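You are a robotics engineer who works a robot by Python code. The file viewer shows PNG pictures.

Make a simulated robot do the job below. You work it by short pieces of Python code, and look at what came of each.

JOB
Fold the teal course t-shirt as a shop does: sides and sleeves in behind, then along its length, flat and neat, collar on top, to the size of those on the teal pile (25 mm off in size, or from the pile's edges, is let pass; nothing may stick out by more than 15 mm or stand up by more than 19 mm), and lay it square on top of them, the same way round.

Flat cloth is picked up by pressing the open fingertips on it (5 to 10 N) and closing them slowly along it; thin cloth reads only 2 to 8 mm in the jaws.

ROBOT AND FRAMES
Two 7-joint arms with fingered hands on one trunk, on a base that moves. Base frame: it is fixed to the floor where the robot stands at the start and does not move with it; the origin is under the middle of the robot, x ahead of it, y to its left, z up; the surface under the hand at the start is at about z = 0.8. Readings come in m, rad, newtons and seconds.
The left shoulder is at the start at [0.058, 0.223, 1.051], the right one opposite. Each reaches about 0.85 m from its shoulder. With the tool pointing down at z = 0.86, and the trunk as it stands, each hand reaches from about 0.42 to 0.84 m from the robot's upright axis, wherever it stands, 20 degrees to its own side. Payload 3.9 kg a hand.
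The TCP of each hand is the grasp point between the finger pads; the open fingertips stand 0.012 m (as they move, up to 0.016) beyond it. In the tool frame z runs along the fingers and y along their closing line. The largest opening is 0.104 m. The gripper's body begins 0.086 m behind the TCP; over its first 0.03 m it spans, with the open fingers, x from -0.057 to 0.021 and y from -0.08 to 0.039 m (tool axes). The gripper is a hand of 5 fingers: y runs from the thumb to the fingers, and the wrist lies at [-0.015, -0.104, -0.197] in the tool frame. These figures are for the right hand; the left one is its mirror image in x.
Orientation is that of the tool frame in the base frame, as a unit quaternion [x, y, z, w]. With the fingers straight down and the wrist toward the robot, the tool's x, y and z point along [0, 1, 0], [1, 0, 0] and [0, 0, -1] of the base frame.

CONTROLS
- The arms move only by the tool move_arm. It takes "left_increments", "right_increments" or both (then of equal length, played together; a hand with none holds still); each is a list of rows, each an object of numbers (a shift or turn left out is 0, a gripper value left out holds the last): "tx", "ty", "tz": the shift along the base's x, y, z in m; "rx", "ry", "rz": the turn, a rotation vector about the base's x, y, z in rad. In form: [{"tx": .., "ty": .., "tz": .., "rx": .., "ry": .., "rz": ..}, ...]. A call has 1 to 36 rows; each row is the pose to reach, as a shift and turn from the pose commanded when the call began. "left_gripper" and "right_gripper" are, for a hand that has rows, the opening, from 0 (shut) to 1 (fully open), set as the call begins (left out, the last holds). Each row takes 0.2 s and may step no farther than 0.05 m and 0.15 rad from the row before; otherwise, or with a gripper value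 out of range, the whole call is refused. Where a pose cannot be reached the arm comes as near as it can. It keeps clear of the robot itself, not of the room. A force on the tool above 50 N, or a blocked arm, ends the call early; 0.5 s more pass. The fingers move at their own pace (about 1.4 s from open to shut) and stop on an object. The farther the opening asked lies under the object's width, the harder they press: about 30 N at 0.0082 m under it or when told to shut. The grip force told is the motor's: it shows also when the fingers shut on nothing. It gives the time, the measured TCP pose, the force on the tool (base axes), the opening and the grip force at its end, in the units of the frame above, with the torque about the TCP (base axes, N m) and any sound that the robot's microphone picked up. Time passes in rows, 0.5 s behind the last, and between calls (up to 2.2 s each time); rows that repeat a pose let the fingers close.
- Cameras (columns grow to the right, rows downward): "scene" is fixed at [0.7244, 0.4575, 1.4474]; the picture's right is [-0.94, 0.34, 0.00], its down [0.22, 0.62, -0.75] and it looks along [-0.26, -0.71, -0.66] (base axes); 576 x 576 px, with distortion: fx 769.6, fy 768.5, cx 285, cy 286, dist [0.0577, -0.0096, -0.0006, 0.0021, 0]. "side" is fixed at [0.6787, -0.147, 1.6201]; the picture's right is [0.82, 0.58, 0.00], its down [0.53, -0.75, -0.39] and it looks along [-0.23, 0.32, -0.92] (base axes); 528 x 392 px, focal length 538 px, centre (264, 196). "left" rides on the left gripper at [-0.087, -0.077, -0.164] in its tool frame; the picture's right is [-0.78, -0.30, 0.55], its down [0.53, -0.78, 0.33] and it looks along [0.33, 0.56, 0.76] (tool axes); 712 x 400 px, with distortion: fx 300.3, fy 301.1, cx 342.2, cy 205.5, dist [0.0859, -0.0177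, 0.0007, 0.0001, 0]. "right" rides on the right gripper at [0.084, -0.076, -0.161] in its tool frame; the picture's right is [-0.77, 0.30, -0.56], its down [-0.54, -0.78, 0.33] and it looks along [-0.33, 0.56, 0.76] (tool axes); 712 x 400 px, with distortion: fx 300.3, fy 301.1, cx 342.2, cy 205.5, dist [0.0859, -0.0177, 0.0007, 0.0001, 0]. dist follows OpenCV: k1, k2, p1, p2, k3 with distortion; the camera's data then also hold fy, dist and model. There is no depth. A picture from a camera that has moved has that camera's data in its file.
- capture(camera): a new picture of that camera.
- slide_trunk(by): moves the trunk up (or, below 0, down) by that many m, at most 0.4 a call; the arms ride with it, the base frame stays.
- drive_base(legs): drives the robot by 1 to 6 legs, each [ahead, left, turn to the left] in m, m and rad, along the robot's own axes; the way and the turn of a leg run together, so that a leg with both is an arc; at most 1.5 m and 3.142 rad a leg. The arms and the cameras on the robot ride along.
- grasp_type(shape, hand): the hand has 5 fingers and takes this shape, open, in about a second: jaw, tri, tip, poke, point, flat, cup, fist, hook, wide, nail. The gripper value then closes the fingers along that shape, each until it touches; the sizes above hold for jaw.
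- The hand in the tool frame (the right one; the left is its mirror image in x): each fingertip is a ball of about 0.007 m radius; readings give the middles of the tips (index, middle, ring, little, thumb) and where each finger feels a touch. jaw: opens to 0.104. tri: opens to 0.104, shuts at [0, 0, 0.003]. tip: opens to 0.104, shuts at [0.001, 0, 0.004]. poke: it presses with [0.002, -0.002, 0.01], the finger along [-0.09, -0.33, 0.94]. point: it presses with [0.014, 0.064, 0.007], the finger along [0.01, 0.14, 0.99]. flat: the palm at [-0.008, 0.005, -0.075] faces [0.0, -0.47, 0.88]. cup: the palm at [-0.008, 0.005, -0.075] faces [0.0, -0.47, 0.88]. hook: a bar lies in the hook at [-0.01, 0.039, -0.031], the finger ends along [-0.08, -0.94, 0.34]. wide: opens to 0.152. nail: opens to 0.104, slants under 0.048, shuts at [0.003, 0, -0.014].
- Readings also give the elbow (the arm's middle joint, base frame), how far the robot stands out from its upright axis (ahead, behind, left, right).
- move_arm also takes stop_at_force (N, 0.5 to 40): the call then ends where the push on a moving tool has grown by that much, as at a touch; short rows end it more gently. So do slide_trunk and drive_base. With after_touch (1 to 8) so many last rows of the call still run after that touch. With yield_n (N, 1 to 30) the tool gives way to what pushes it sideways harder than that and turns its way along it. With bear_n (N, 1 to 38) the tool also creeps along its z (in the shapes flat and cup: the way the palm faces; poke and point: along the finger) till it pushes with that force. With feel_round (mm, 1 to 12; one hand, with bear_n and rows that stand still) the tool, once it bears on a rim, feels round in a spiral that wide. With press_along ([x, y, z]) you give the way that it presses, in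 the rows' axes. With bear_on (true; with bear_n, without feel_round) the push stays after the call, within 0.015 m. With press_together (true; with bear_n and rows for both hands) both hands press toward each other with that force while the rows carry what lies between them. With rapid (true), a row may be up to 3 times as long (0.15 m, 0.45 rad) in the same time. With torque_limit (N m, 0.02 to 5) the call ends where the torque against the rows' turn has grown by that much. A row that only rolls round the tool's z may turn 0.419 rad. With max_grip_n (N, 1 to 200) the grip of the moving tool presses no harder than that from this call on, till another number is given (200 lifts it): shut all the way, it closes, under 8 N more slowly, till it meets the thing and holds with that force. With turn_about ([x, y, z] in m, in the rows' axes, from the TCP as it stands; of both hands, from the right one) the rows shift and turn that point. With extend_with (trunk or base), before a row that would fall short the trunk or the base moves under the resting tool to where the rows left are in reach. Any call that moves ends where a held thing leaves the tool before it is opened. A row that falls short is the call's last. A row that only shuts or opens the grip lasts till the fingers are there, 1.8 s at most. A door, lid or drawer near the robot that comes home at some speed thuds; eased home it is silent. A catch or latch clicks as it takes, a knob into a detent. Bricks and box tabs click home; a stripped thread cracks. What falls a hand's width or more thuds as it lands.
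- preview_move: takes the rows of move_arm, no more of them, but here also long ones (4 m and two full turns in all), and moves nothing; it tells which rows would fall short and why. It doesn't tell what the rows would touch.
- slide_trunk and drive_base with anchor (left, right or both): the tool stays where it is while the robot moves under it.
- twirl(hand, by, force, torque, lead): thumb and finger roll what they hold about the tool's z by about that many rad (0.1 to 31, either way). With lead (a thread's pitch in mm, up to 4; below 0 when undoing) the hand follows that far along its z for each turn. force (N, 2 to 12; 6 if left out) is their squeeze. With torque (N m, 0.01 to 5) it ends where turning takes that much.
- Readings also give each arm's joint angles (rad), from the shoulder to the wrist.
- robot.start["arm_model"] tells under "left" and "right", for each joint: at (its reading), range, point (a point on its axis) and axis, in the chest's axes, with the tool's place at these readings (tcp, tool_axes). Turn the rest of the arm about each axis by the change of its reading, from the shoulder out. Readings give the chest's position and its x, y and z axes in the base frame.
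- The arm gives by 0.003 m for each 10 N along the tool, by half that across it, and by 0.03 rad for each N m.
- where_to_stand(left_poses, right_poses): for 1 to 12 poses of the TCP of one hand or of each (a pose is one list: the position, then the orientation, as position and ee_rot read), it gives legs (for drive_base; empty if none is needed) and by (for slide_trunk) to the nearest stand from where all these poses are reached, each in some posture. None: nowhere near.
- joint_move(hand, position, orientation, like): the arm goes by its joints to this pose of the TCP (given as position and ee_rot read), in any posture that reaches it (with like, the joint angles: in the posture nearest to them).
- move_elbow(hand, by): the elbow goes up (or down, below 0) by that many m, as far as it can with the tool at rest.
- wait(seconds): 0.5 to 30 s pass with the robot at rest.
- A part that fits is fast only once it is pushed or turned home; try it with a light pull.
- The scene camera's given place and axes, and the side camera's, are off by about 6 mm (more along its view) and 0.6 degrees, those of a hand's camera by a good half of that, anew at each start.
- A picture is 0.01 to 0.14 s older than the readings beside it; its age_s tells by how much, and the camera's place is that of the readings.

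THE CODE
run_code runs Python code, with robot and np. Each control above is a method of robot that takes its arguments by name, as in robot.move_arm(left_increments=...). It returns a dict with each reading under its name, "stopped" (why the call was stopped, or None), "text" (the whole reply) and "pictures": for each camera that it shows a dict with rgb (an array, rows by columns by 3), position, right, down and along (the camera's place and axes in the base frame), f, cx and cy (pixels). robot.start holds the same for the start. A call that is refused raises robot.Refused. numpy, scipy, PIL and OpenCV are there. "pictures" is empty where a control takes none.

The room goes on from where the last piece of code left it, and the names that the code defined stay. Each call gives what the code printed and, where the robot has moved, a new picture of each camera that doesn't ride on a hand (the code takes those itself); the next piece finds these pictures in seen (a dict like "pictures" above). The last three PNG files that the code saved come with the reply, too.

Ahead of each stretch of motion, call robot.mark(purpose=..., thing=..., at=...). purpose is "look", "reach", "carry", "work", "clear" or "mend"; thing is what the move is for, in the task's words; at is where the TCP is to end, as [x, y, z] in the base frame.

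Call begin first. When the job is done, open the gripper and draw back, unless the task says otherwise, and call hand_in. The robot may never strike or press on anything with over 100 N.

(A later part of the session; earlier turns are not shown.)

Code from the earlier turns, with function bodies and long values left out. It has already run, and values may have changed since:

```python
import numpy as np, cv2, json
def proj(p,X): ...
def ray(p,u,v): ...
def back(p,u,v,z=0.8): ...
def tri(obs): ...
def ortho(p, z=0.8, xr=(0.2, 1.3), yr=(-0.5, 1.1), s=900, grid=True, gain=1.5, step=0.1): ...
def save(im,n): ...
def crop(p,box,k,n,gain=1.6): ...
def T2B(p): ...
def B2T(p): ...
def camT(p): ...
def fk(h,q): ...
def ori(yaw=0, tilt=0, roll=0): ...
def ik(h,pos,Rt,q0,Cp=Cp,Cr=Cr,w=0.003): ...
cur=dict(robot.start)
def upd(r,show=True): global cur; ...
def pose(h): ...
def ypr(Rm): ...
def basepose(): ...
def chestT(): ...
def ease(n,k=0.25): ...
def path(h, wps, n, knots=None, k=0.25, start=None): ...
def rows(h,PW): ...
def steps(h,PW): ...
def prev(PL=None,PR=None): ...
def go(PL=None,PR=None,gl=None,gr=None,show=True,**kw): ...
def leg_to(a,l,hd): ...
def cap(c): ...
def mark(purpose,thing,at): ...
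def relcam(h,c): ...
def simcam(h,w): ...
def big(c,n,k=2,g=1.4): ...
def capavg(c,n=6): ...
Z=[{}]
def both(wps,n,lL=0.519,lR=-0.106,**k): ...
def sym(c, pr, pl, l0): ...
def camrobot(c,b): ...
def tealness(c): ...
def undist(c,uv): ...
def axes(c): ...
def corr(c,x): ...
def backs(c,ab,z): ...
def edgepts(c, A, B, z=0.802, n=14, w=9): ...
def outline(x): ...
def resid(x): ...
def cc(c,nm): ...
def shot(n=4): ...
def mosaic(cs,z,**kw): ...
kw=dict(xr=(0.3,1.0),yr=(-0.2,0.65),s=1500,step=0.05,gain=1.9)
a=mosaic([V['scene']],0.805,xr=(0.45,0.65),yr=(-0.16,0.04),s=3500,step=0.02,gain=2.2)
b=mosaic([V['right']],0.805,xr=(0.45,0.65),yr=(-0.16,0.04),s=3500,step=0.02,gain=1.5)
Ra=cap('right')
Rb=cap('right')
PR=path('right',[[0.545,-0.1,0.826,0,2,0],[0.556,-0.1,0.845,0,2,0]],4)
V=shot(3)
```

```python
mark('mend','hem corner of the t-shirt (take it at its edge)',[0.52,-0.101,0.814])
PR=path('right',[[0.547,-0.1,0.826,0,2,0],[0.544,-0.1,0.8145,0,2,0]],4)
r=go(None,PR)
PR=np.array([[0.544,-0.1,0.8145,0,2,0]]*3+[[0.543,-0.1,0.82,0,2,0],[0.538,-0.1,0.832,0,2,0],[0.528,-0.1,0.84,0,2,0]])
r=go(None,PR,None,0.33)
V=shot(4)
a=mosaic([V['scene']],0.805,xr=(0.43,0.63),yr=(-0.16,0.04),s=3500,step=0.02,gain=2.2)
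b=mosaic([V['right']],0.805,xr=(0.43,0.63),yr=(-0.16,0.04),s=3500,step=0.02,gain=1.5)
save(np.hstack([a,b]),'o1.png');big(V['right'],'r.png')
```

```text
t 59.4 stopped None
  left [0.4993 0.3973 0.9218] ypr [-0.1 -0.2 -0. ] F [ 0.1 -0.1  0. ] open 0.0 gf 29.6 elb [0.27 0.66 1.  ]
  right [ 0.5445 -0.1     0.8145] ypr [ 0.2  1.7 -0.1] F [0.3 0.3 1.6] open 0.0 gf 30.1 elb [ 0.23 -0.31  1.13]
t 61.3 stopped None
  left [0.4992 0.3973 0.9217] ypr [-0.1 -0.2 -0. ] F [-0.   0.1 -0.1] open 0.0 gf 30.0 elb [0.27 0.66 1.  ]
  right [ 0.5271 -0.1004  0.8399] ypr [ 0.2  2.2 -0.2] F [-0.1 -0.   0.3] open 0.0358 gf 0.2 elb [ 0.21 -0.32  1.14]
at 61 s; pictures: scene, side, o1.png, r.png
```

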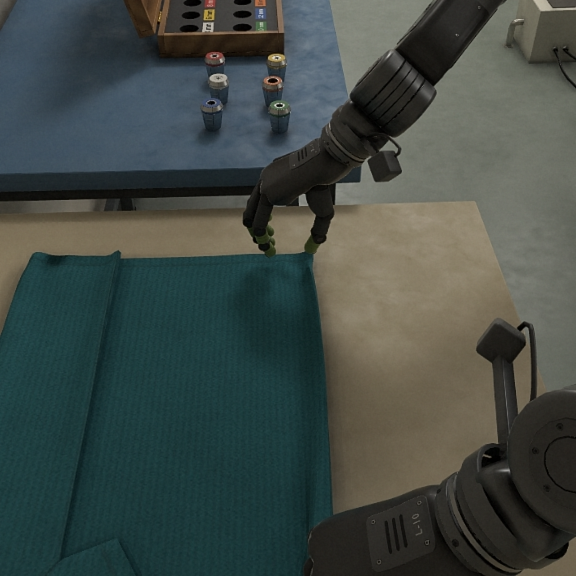

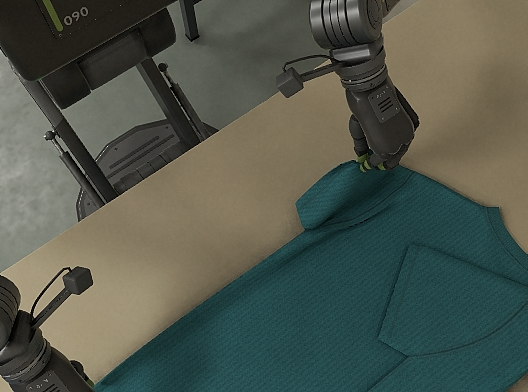

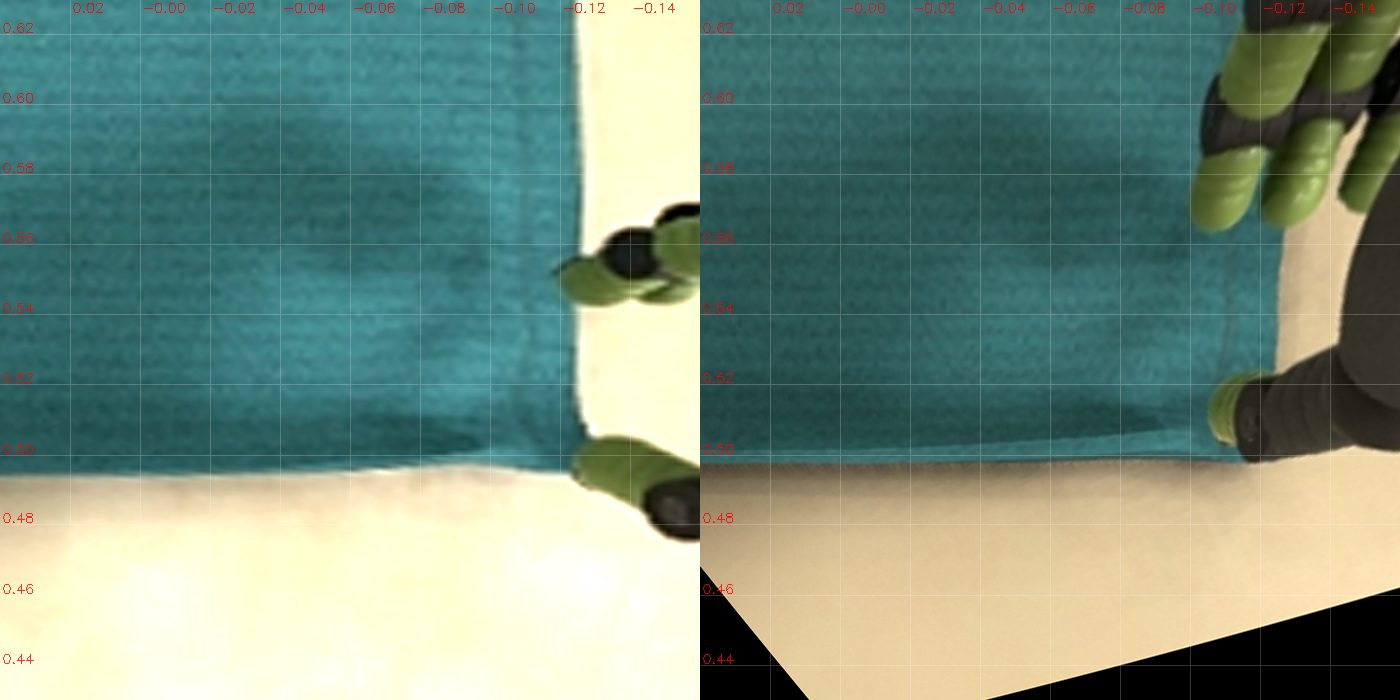

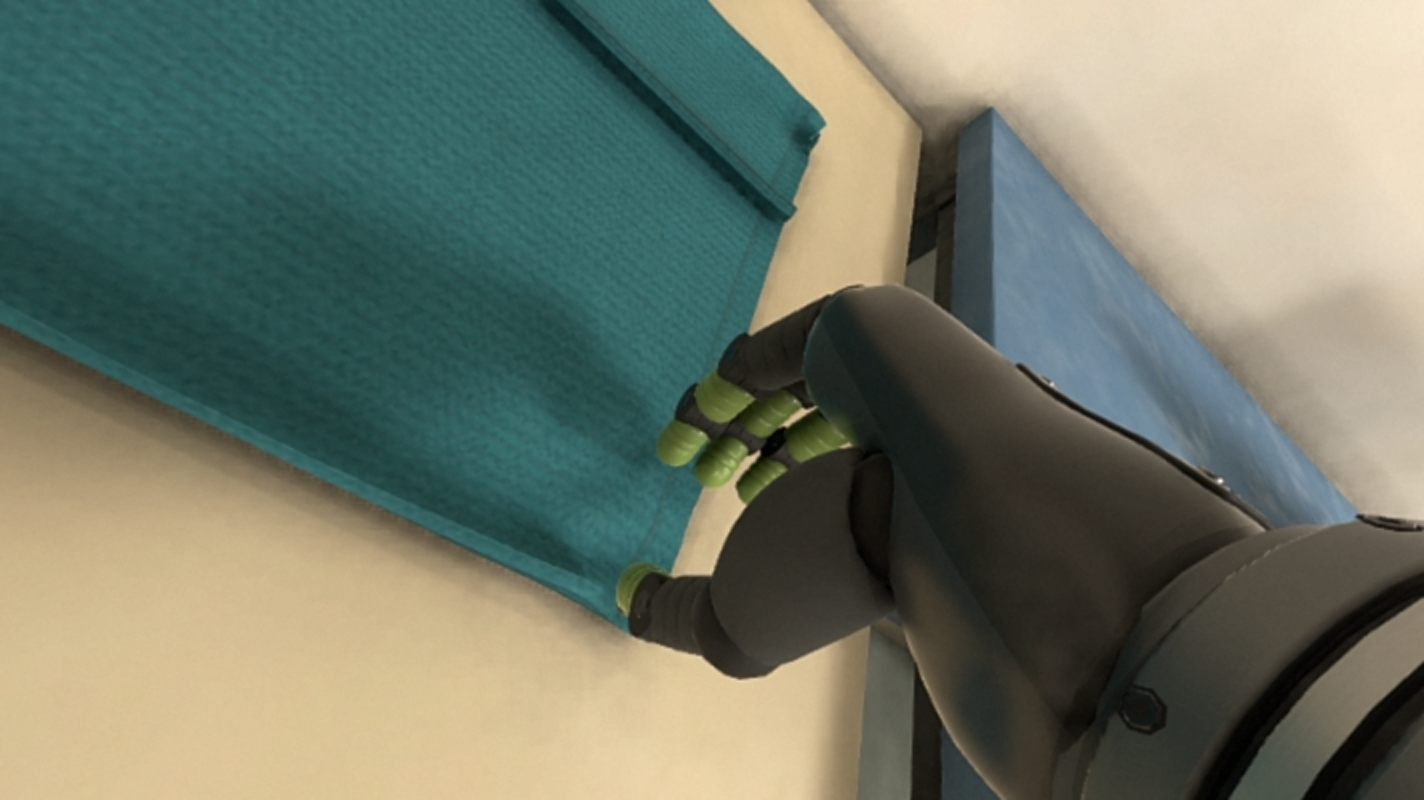

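```python
PR=path('right',[[0.521,-0.101,0.828,0,3,0],[0.520,-0.101,0.818,0,3,0]],3)
r=go(None,PR,show=False)
r=upd(robot.move_arm(right_increments=Z*4,bear_n=8))
Ra=cap('right')
r=upd(robot.move_arm(right_increments=Z*7,bear_n=8,right_gripper=0))
print(cur['right_fingertips'])
Rb=cap('right')
crop(Ra,(220,180,420,340),5,'c1.png',1.8);crop(Rb,(220,180,420,340),5,'c2.png',1.8)
```

```text
t 63.6 stopped None
  left [0.4984 0.3977 0.9219] ypr [-0.1 -0.2 -0. ] F [-0.1 -0.1  0. ] open 0.0 gf 29.7 elb [0.27 0.66 1.  ]
  right [ 0.5204 -0.0999  0.8135] ypr [0.1 2.6 0.5] F [-0.5 -0.3  8.8] open 0.0336 gf 0.0 elb [ 0.22 -0.32  1.13]
t 65.5 stopped None
  left [0.4986 0.398  0.9219] ypr [-0.1 -0.2 -0. ] F [-0.2 -0.1 -0.3] open 0.0 gf 29.8 elb [0.27 0.66 1.  ]
  right [ 0.5218 -0.0993  0.8139] ypr [-0.3  3.1  0.4] F [ 0.3 -0.2  9.1] open 0.0 gf 30.4 elb [ 0.22 -0.32  1.13]
[[0.0065, 0.0035, 0.0055], [-0.0112, 0.0035, 0.0053], [-0.0277, 0.0008, 0.0001], [-0.0431, 0.0028, -0.0124], [0.0009, -0.0113, 0.004]]
at 66 s; pictures: scene, side, c1.png, c2.png
```

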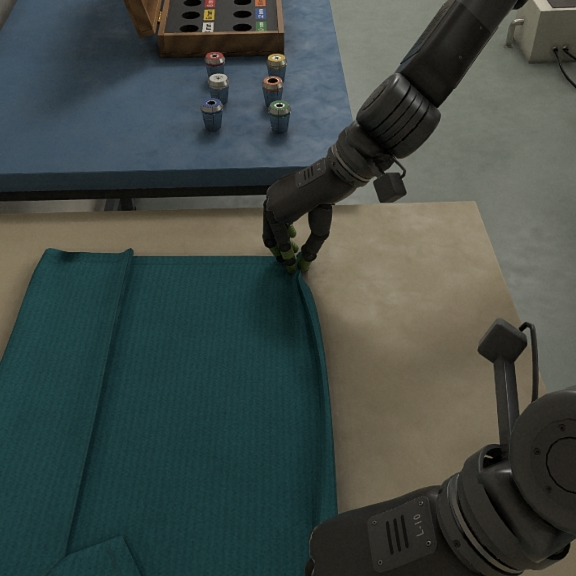

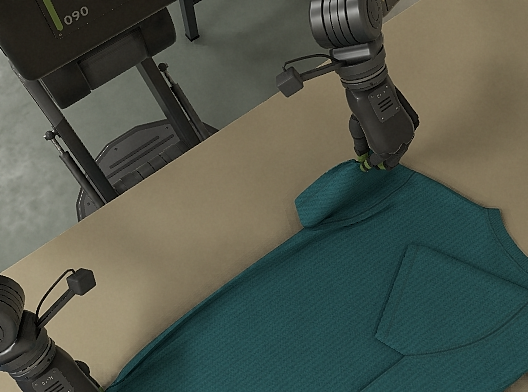

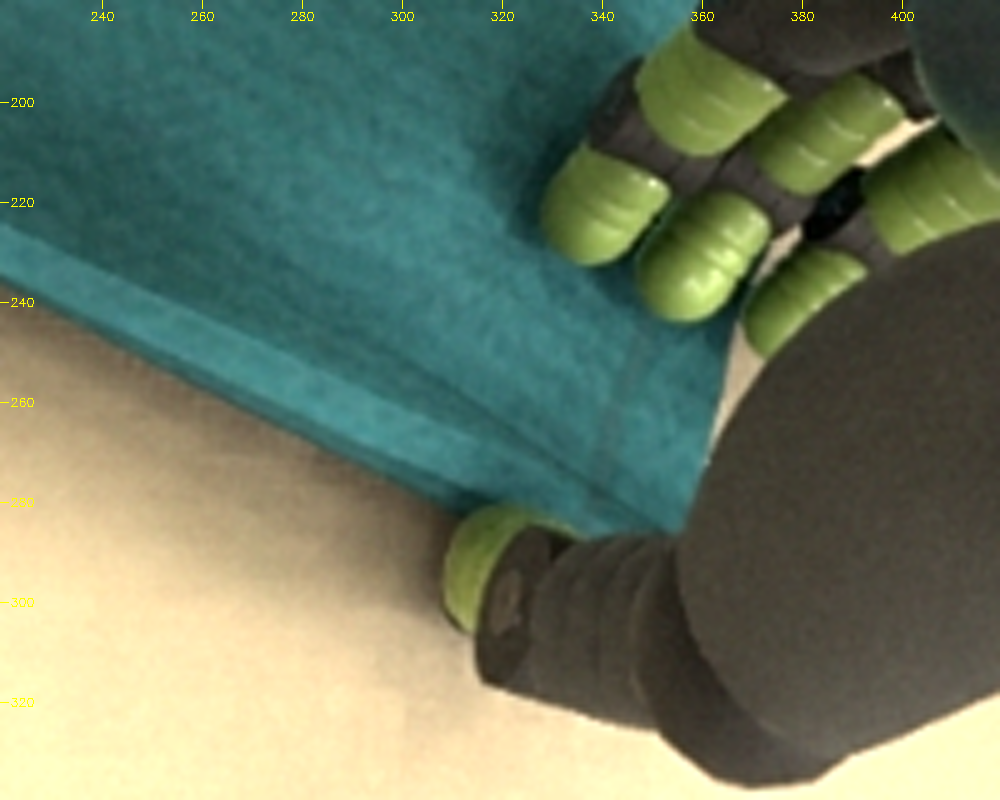

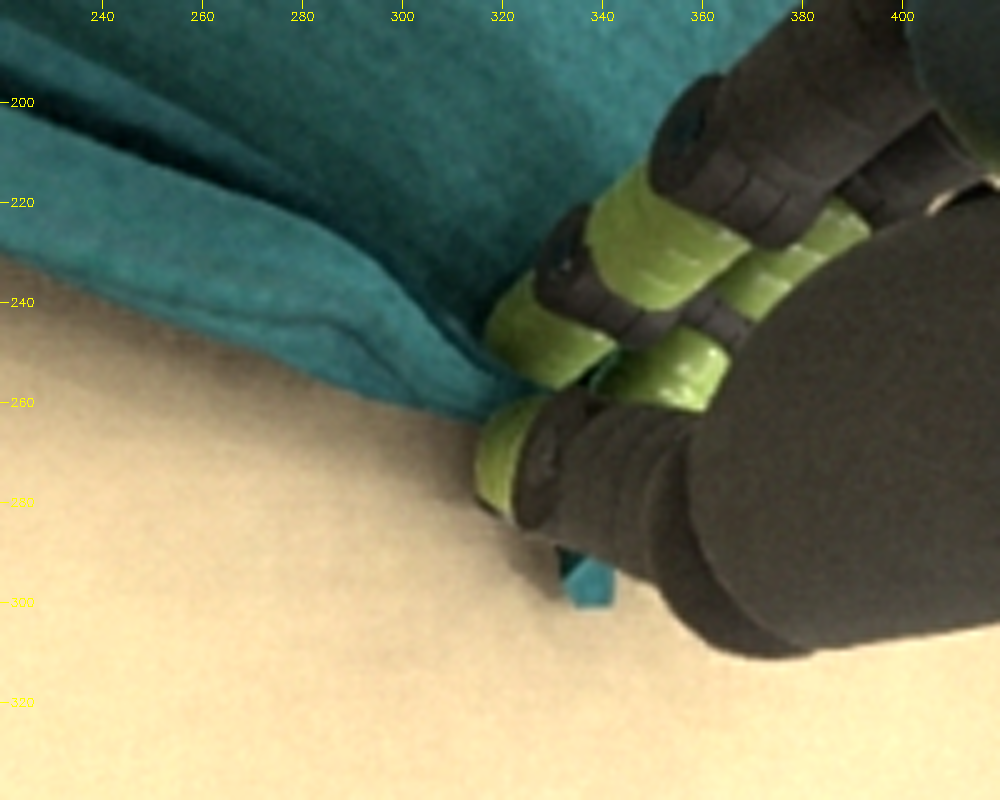

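```python
mark('work','near side and sleeve of the t-shirt (fold in)',[0.775,0.40,0.83])
PL=path('left',[[0.545,0.40,0.968,0,0,0],[0.60,0.402,0.995,0,0,0]],8);PR=path('right',[[0.528,-0.1,0.832,0,2,0],[0.548,-0.1,0.855,0,1,0],[0.575,-0.1,0.866,0,0,0]],8)
r=go(PL,PR)
V=shot(3)
big(V['left'],'l.png');big(V['right'],'r.png')
save(mosaic([V['scene'],V['side']],0.808,**kw),'o1.png')
```

```text
t 67.9 stopped None
  left [0.6011 0.4005 0.9945] ypr [-0.2 -0.2  0.1] F [ 0.1  0.  -0.2] open 0.0 gf 30.5 elb [0.33 0.62 1.04]
  right [ 0.574  -0.1008  0.8605] ypr [ 0.2 -0.3  0.1] F [ 0.2 -0.2 -0.3] open 0.0 gf 30.1 elb [ 0.25 -0.3   1.15]
at 69 s; pictures: scene, side, l.png, r.png, o1.png
```

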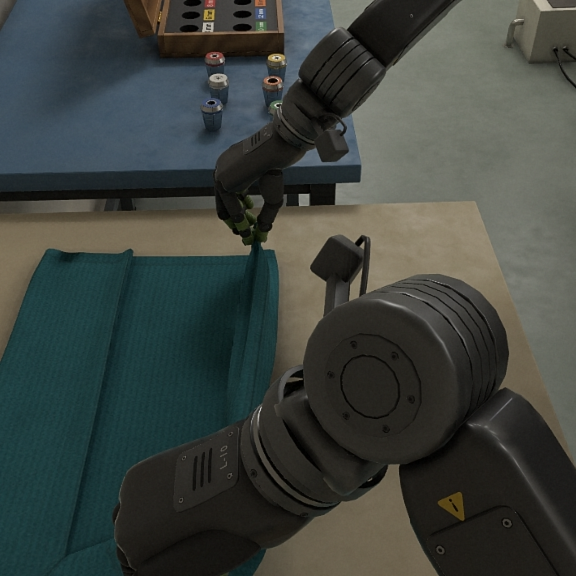

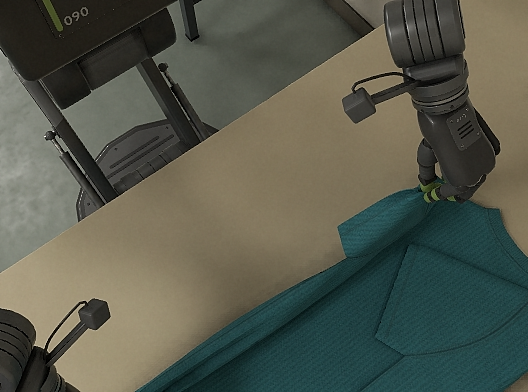

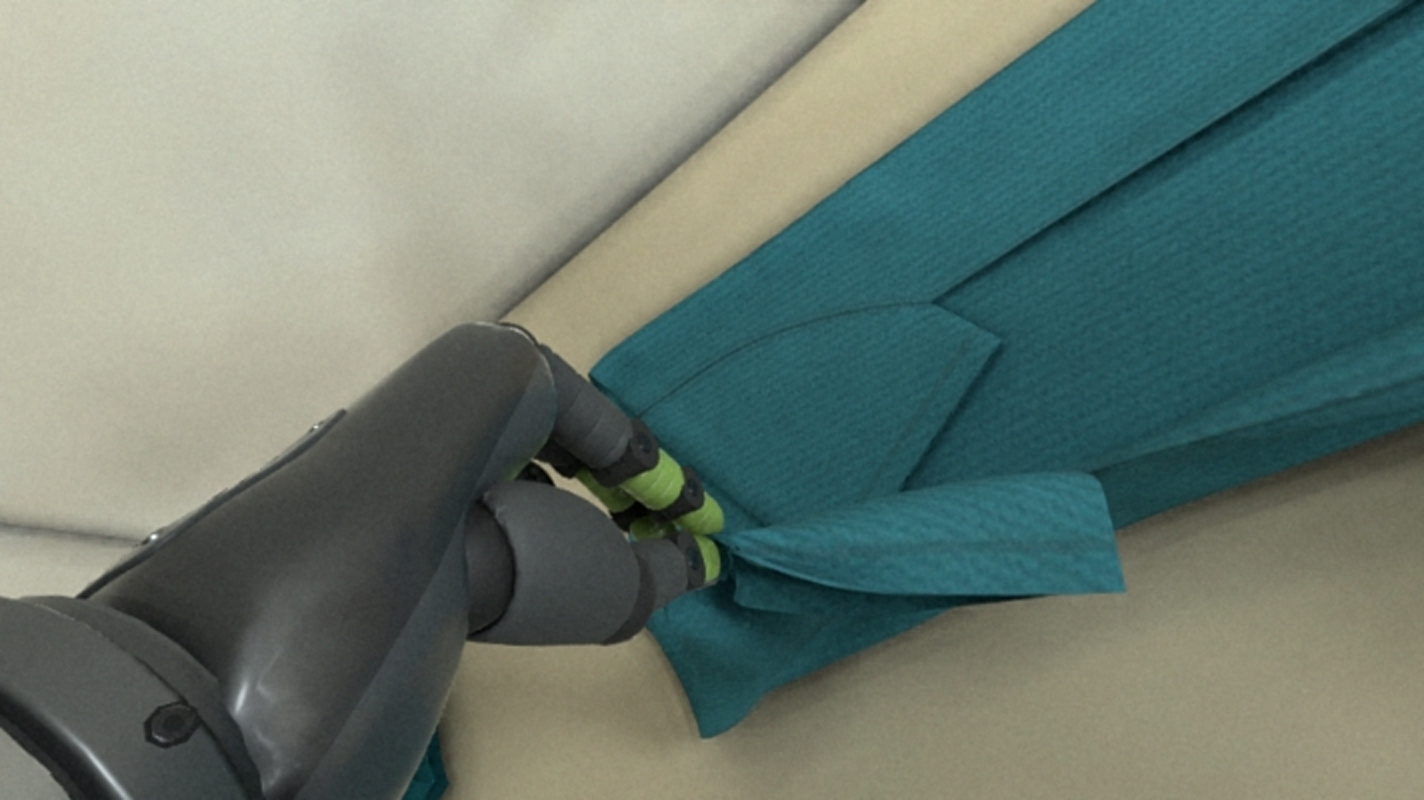

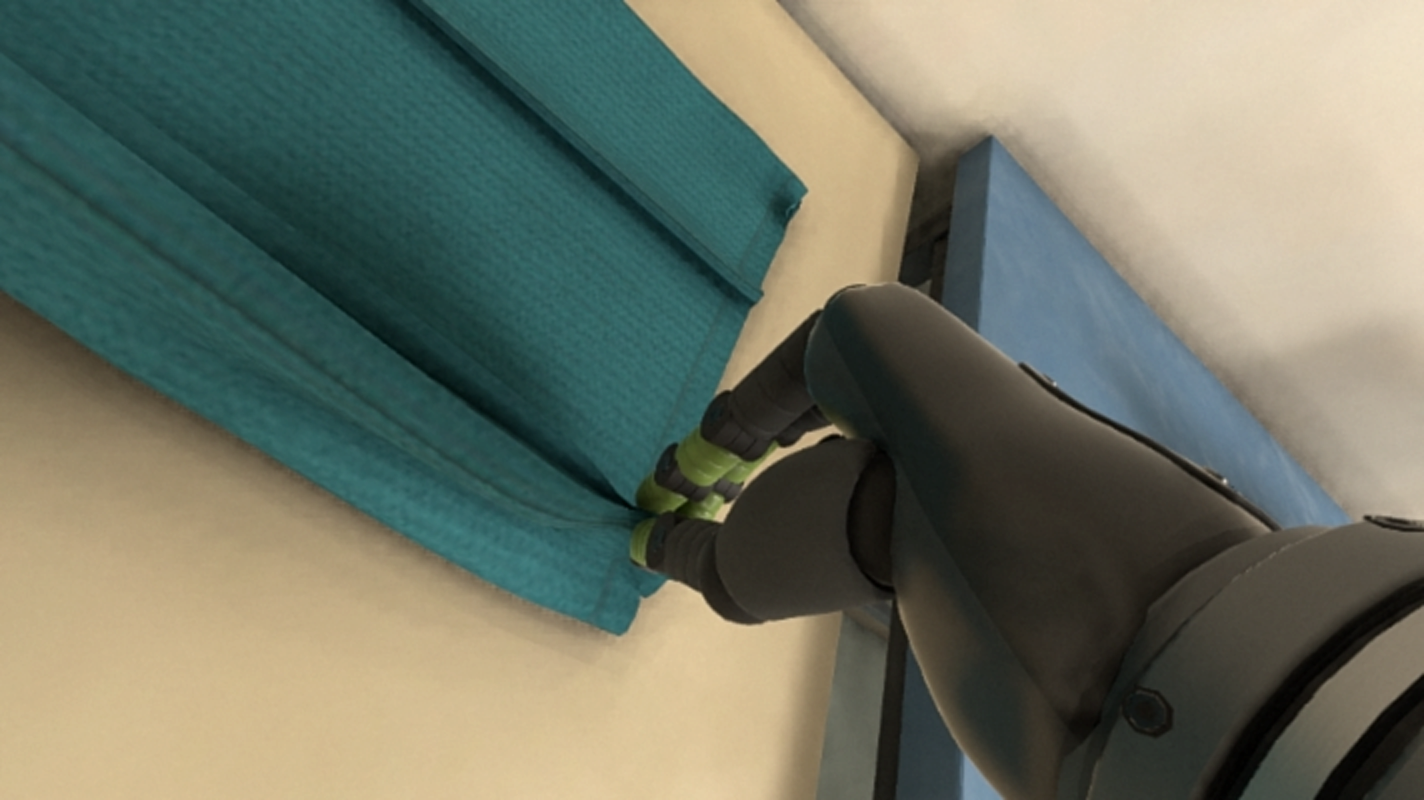

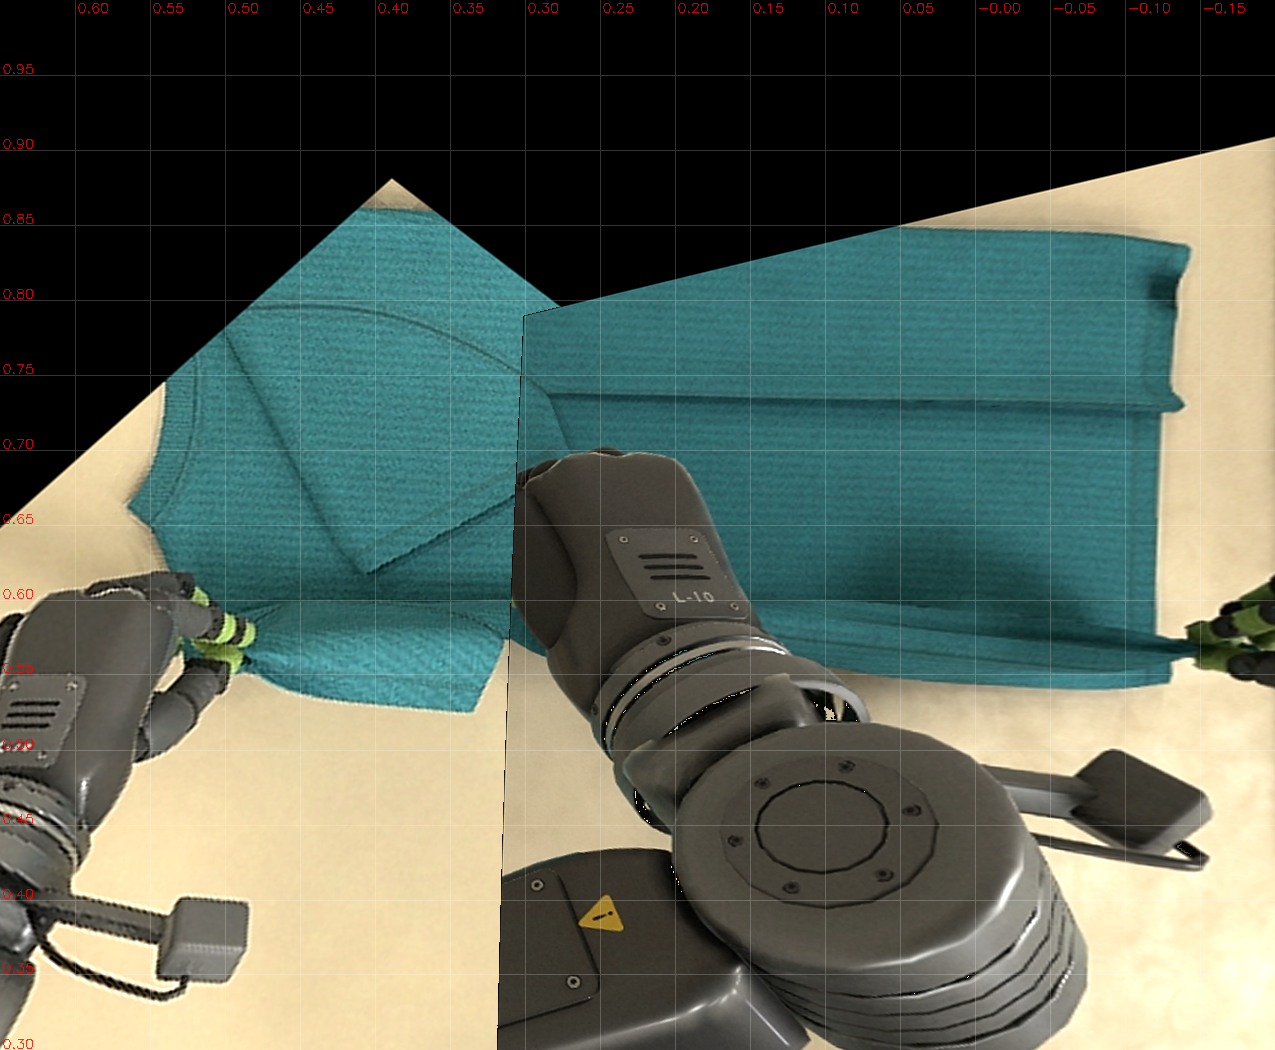

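```python
PL=path('left',[[0.68,0.403,0.955,8,0,0],[0.755,0.404,0.875,15,3,0]],10);PR=path('right',[[0.612,-0.102,0.858,0,0,0],[0.638,-0.102,0.842,0,0,0]],10)
r=go(PL,PR)
V=shot(3)
big(V['left'],'l.png');big(V['right'],'r.png')
save(mosaic([V['side'],V['scene']],0.812,**kw),'o1.png')
```

```text
t 71.0 stopped None
  left [0.7546 0.4043 0.8755] ypr [15.1  3.   0.3] F [-0.3  0.2  0. ] open 0.0 gf 30.2 elb [0.37 0.53 1.02]
  right [ 0.6378 -0.1028  0.8419] ypr [ 0.2  0.  -0.3] F [0.2 0.5 0.3] open 0.0 gf 30.1 elb [ 0.29 -0.27  1.14]
at 73 s; pictures: scene, side, l.png, r.png, o1.png
```

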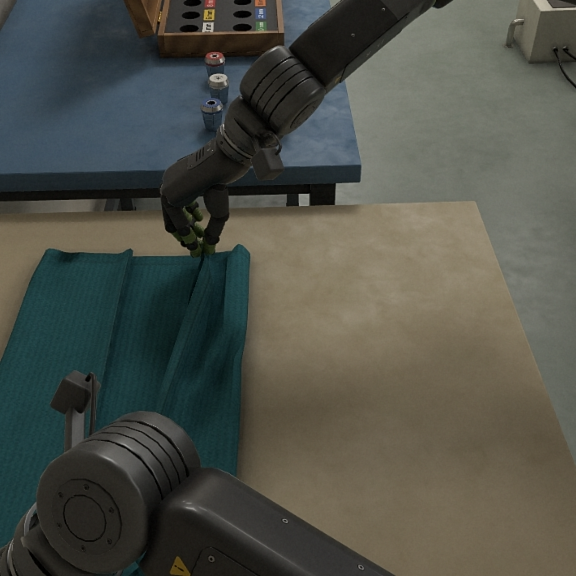

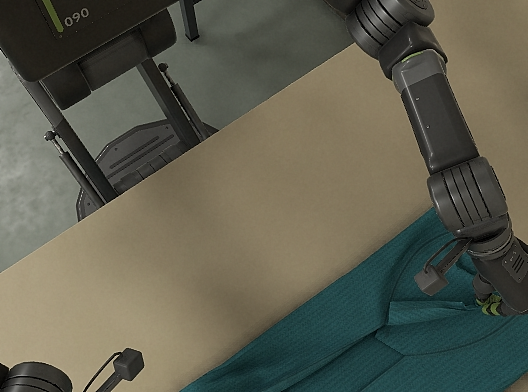

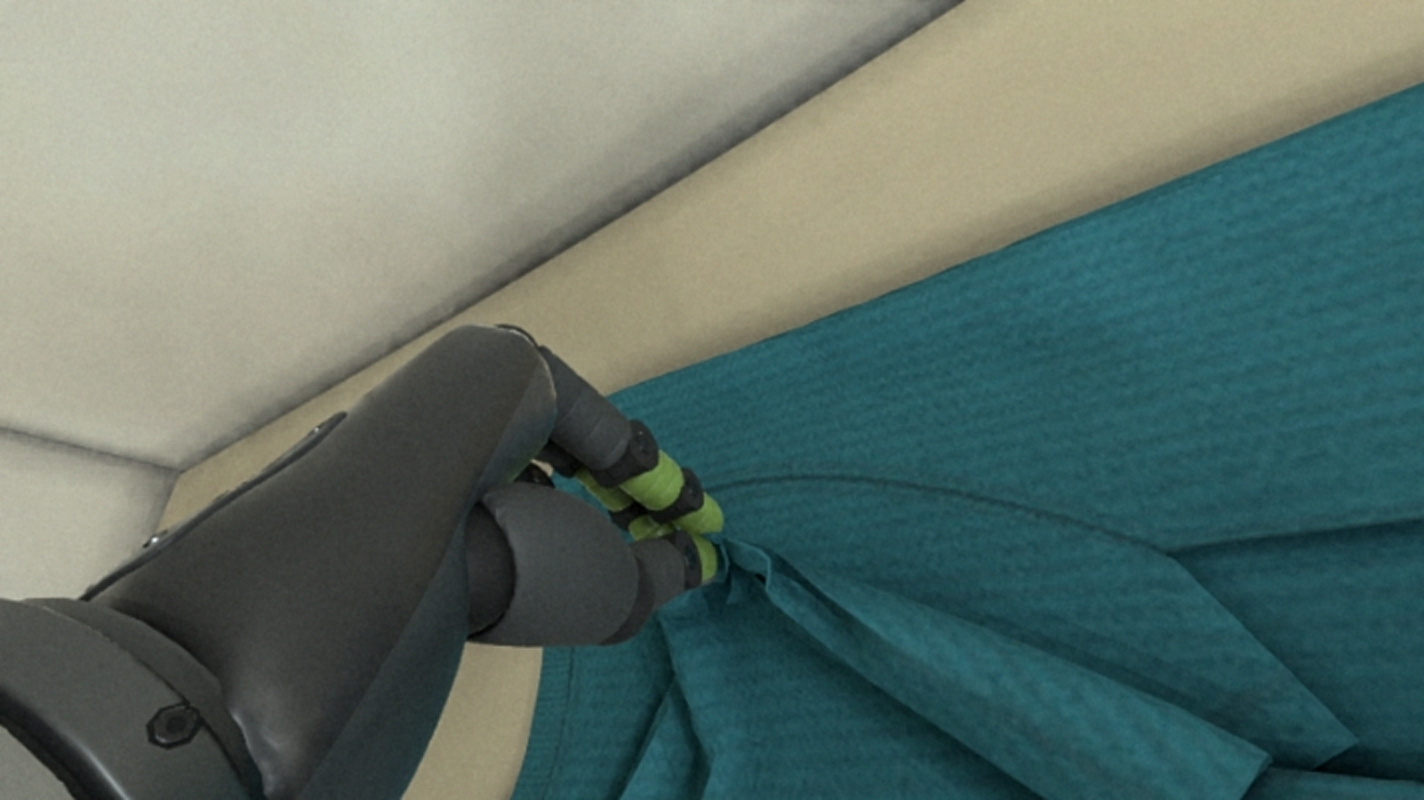

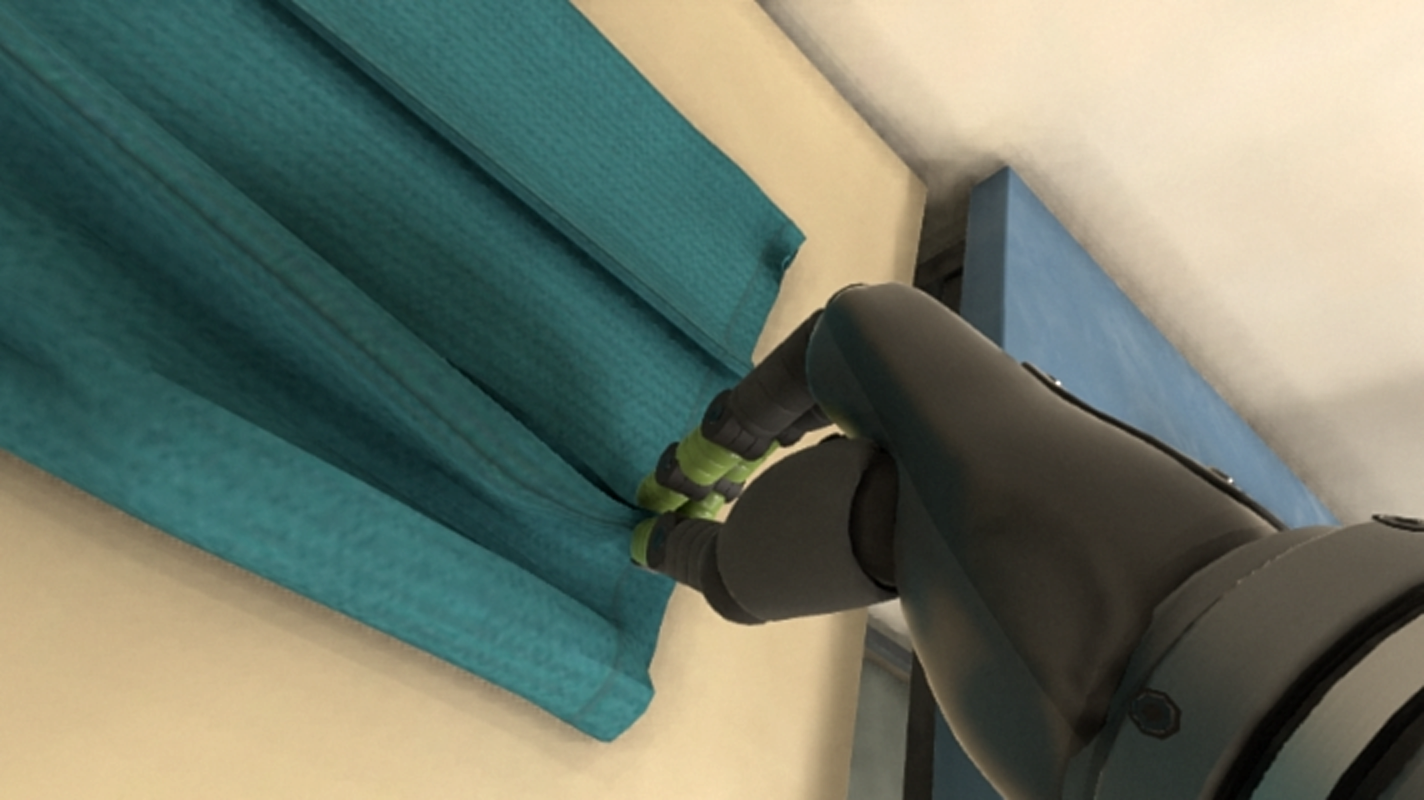

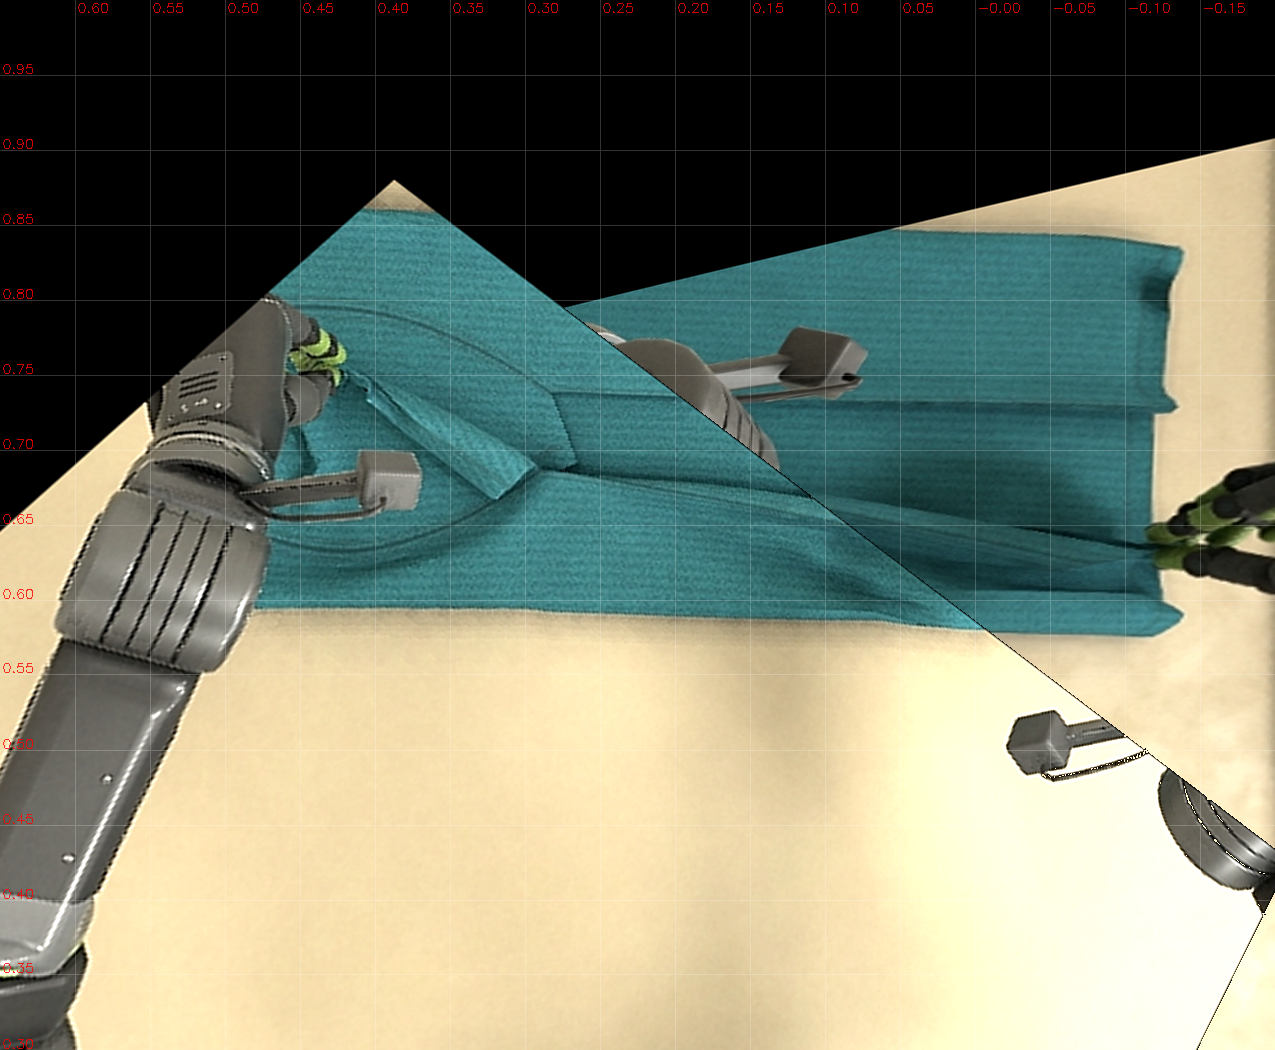

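```python
PL=path('left',[[0.764,0.404,0.85,15,2,0],[0.769,0.404,0.833,15,0,0]],5);PR=path('right',[[0.645,-0.102,0.834,0,-2,0],[0.650,-0.102,0.826,0,-4,0]],5)
r=go(PL,PR)
mark('clear','near side and sleeve of the t-shirt',[0.80,0.42,0.93])
PL=np.array([[0.771,0.404,0.833,15,0,0],[0.777,0.405,0.833,15,1,0],[0.786,0.407,0.834,15,2,0],[0.798,0.409,0.837,15,4,0],[0.808,0.41,0.843,15,6,0],[0.812,0.412,0.858,15,7,0],[0.81,0.418,0.88,12,7,0],[0.80,0.43,0.905,8,6,0],[0.785,0.445,0.925,4,4,0],[0.775,0.455,0.935,0,3,0]])
PR=np.array([[0.652,-0.102,0.826,0,-4,0],[0.658,-0.102,0.826,0,-4,0],[0.667,-0.102,0.827,0,-3,0],[0.678,-0.102,0.83,0,-2,0],[0.687,-0.102,0.836,0,-1,0],[0.692,-0.102,0.85,0,0,0],[0.692,-0.098,0.875,0,0,0],[0.688,-0.088,0.90,0,0,0],[0.682,-0.075,0.925,0,0,0],[0.678,-0.065,0.94,0,0,0]])
r=go(PL,PR,0.3,0.3)
V=shot(3)
big(V['left'],'l.png');big(V['right'],'r.png')
save(mosaic([V['side'],V['scene']],0.812,**kw),'o1.png')
```

```text
t 77.3 stopped None
  left [0.769  0.404  0.8324] ypr [15.1  0.3 -0.4] F [-0.2  0.   0.4] open 0.0 gf 30.4 elb [0.38 0.51 1.02]
  right [ 0.65   -0.102   0.8262] ypr [-0.3 -3.8  0.1] F [-0.1  0.4  0. ] open 0.0 gf 30.0 elb [ 0.31 -0.26  1.14]
t 79.8 stopped None
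  left [0.7755 0.455  0.9344] ypr [-0.3  2.7  0.3] F [-0.3 -0.2 -0.2] open 0.0326 gf 0.1 elb [0.38 0.56 1.06]
  right [ 0.6783 -0.0645  0.9402] ypr [ 0.2 -0.2  0.1] F [-0.1 -0.1 -0.1] open 0.0336 gf 0.1 elb [ 0.32 -0.24  1.18]
at 80 s; pictures: scene, side, l.png, r.png, o1.png
```

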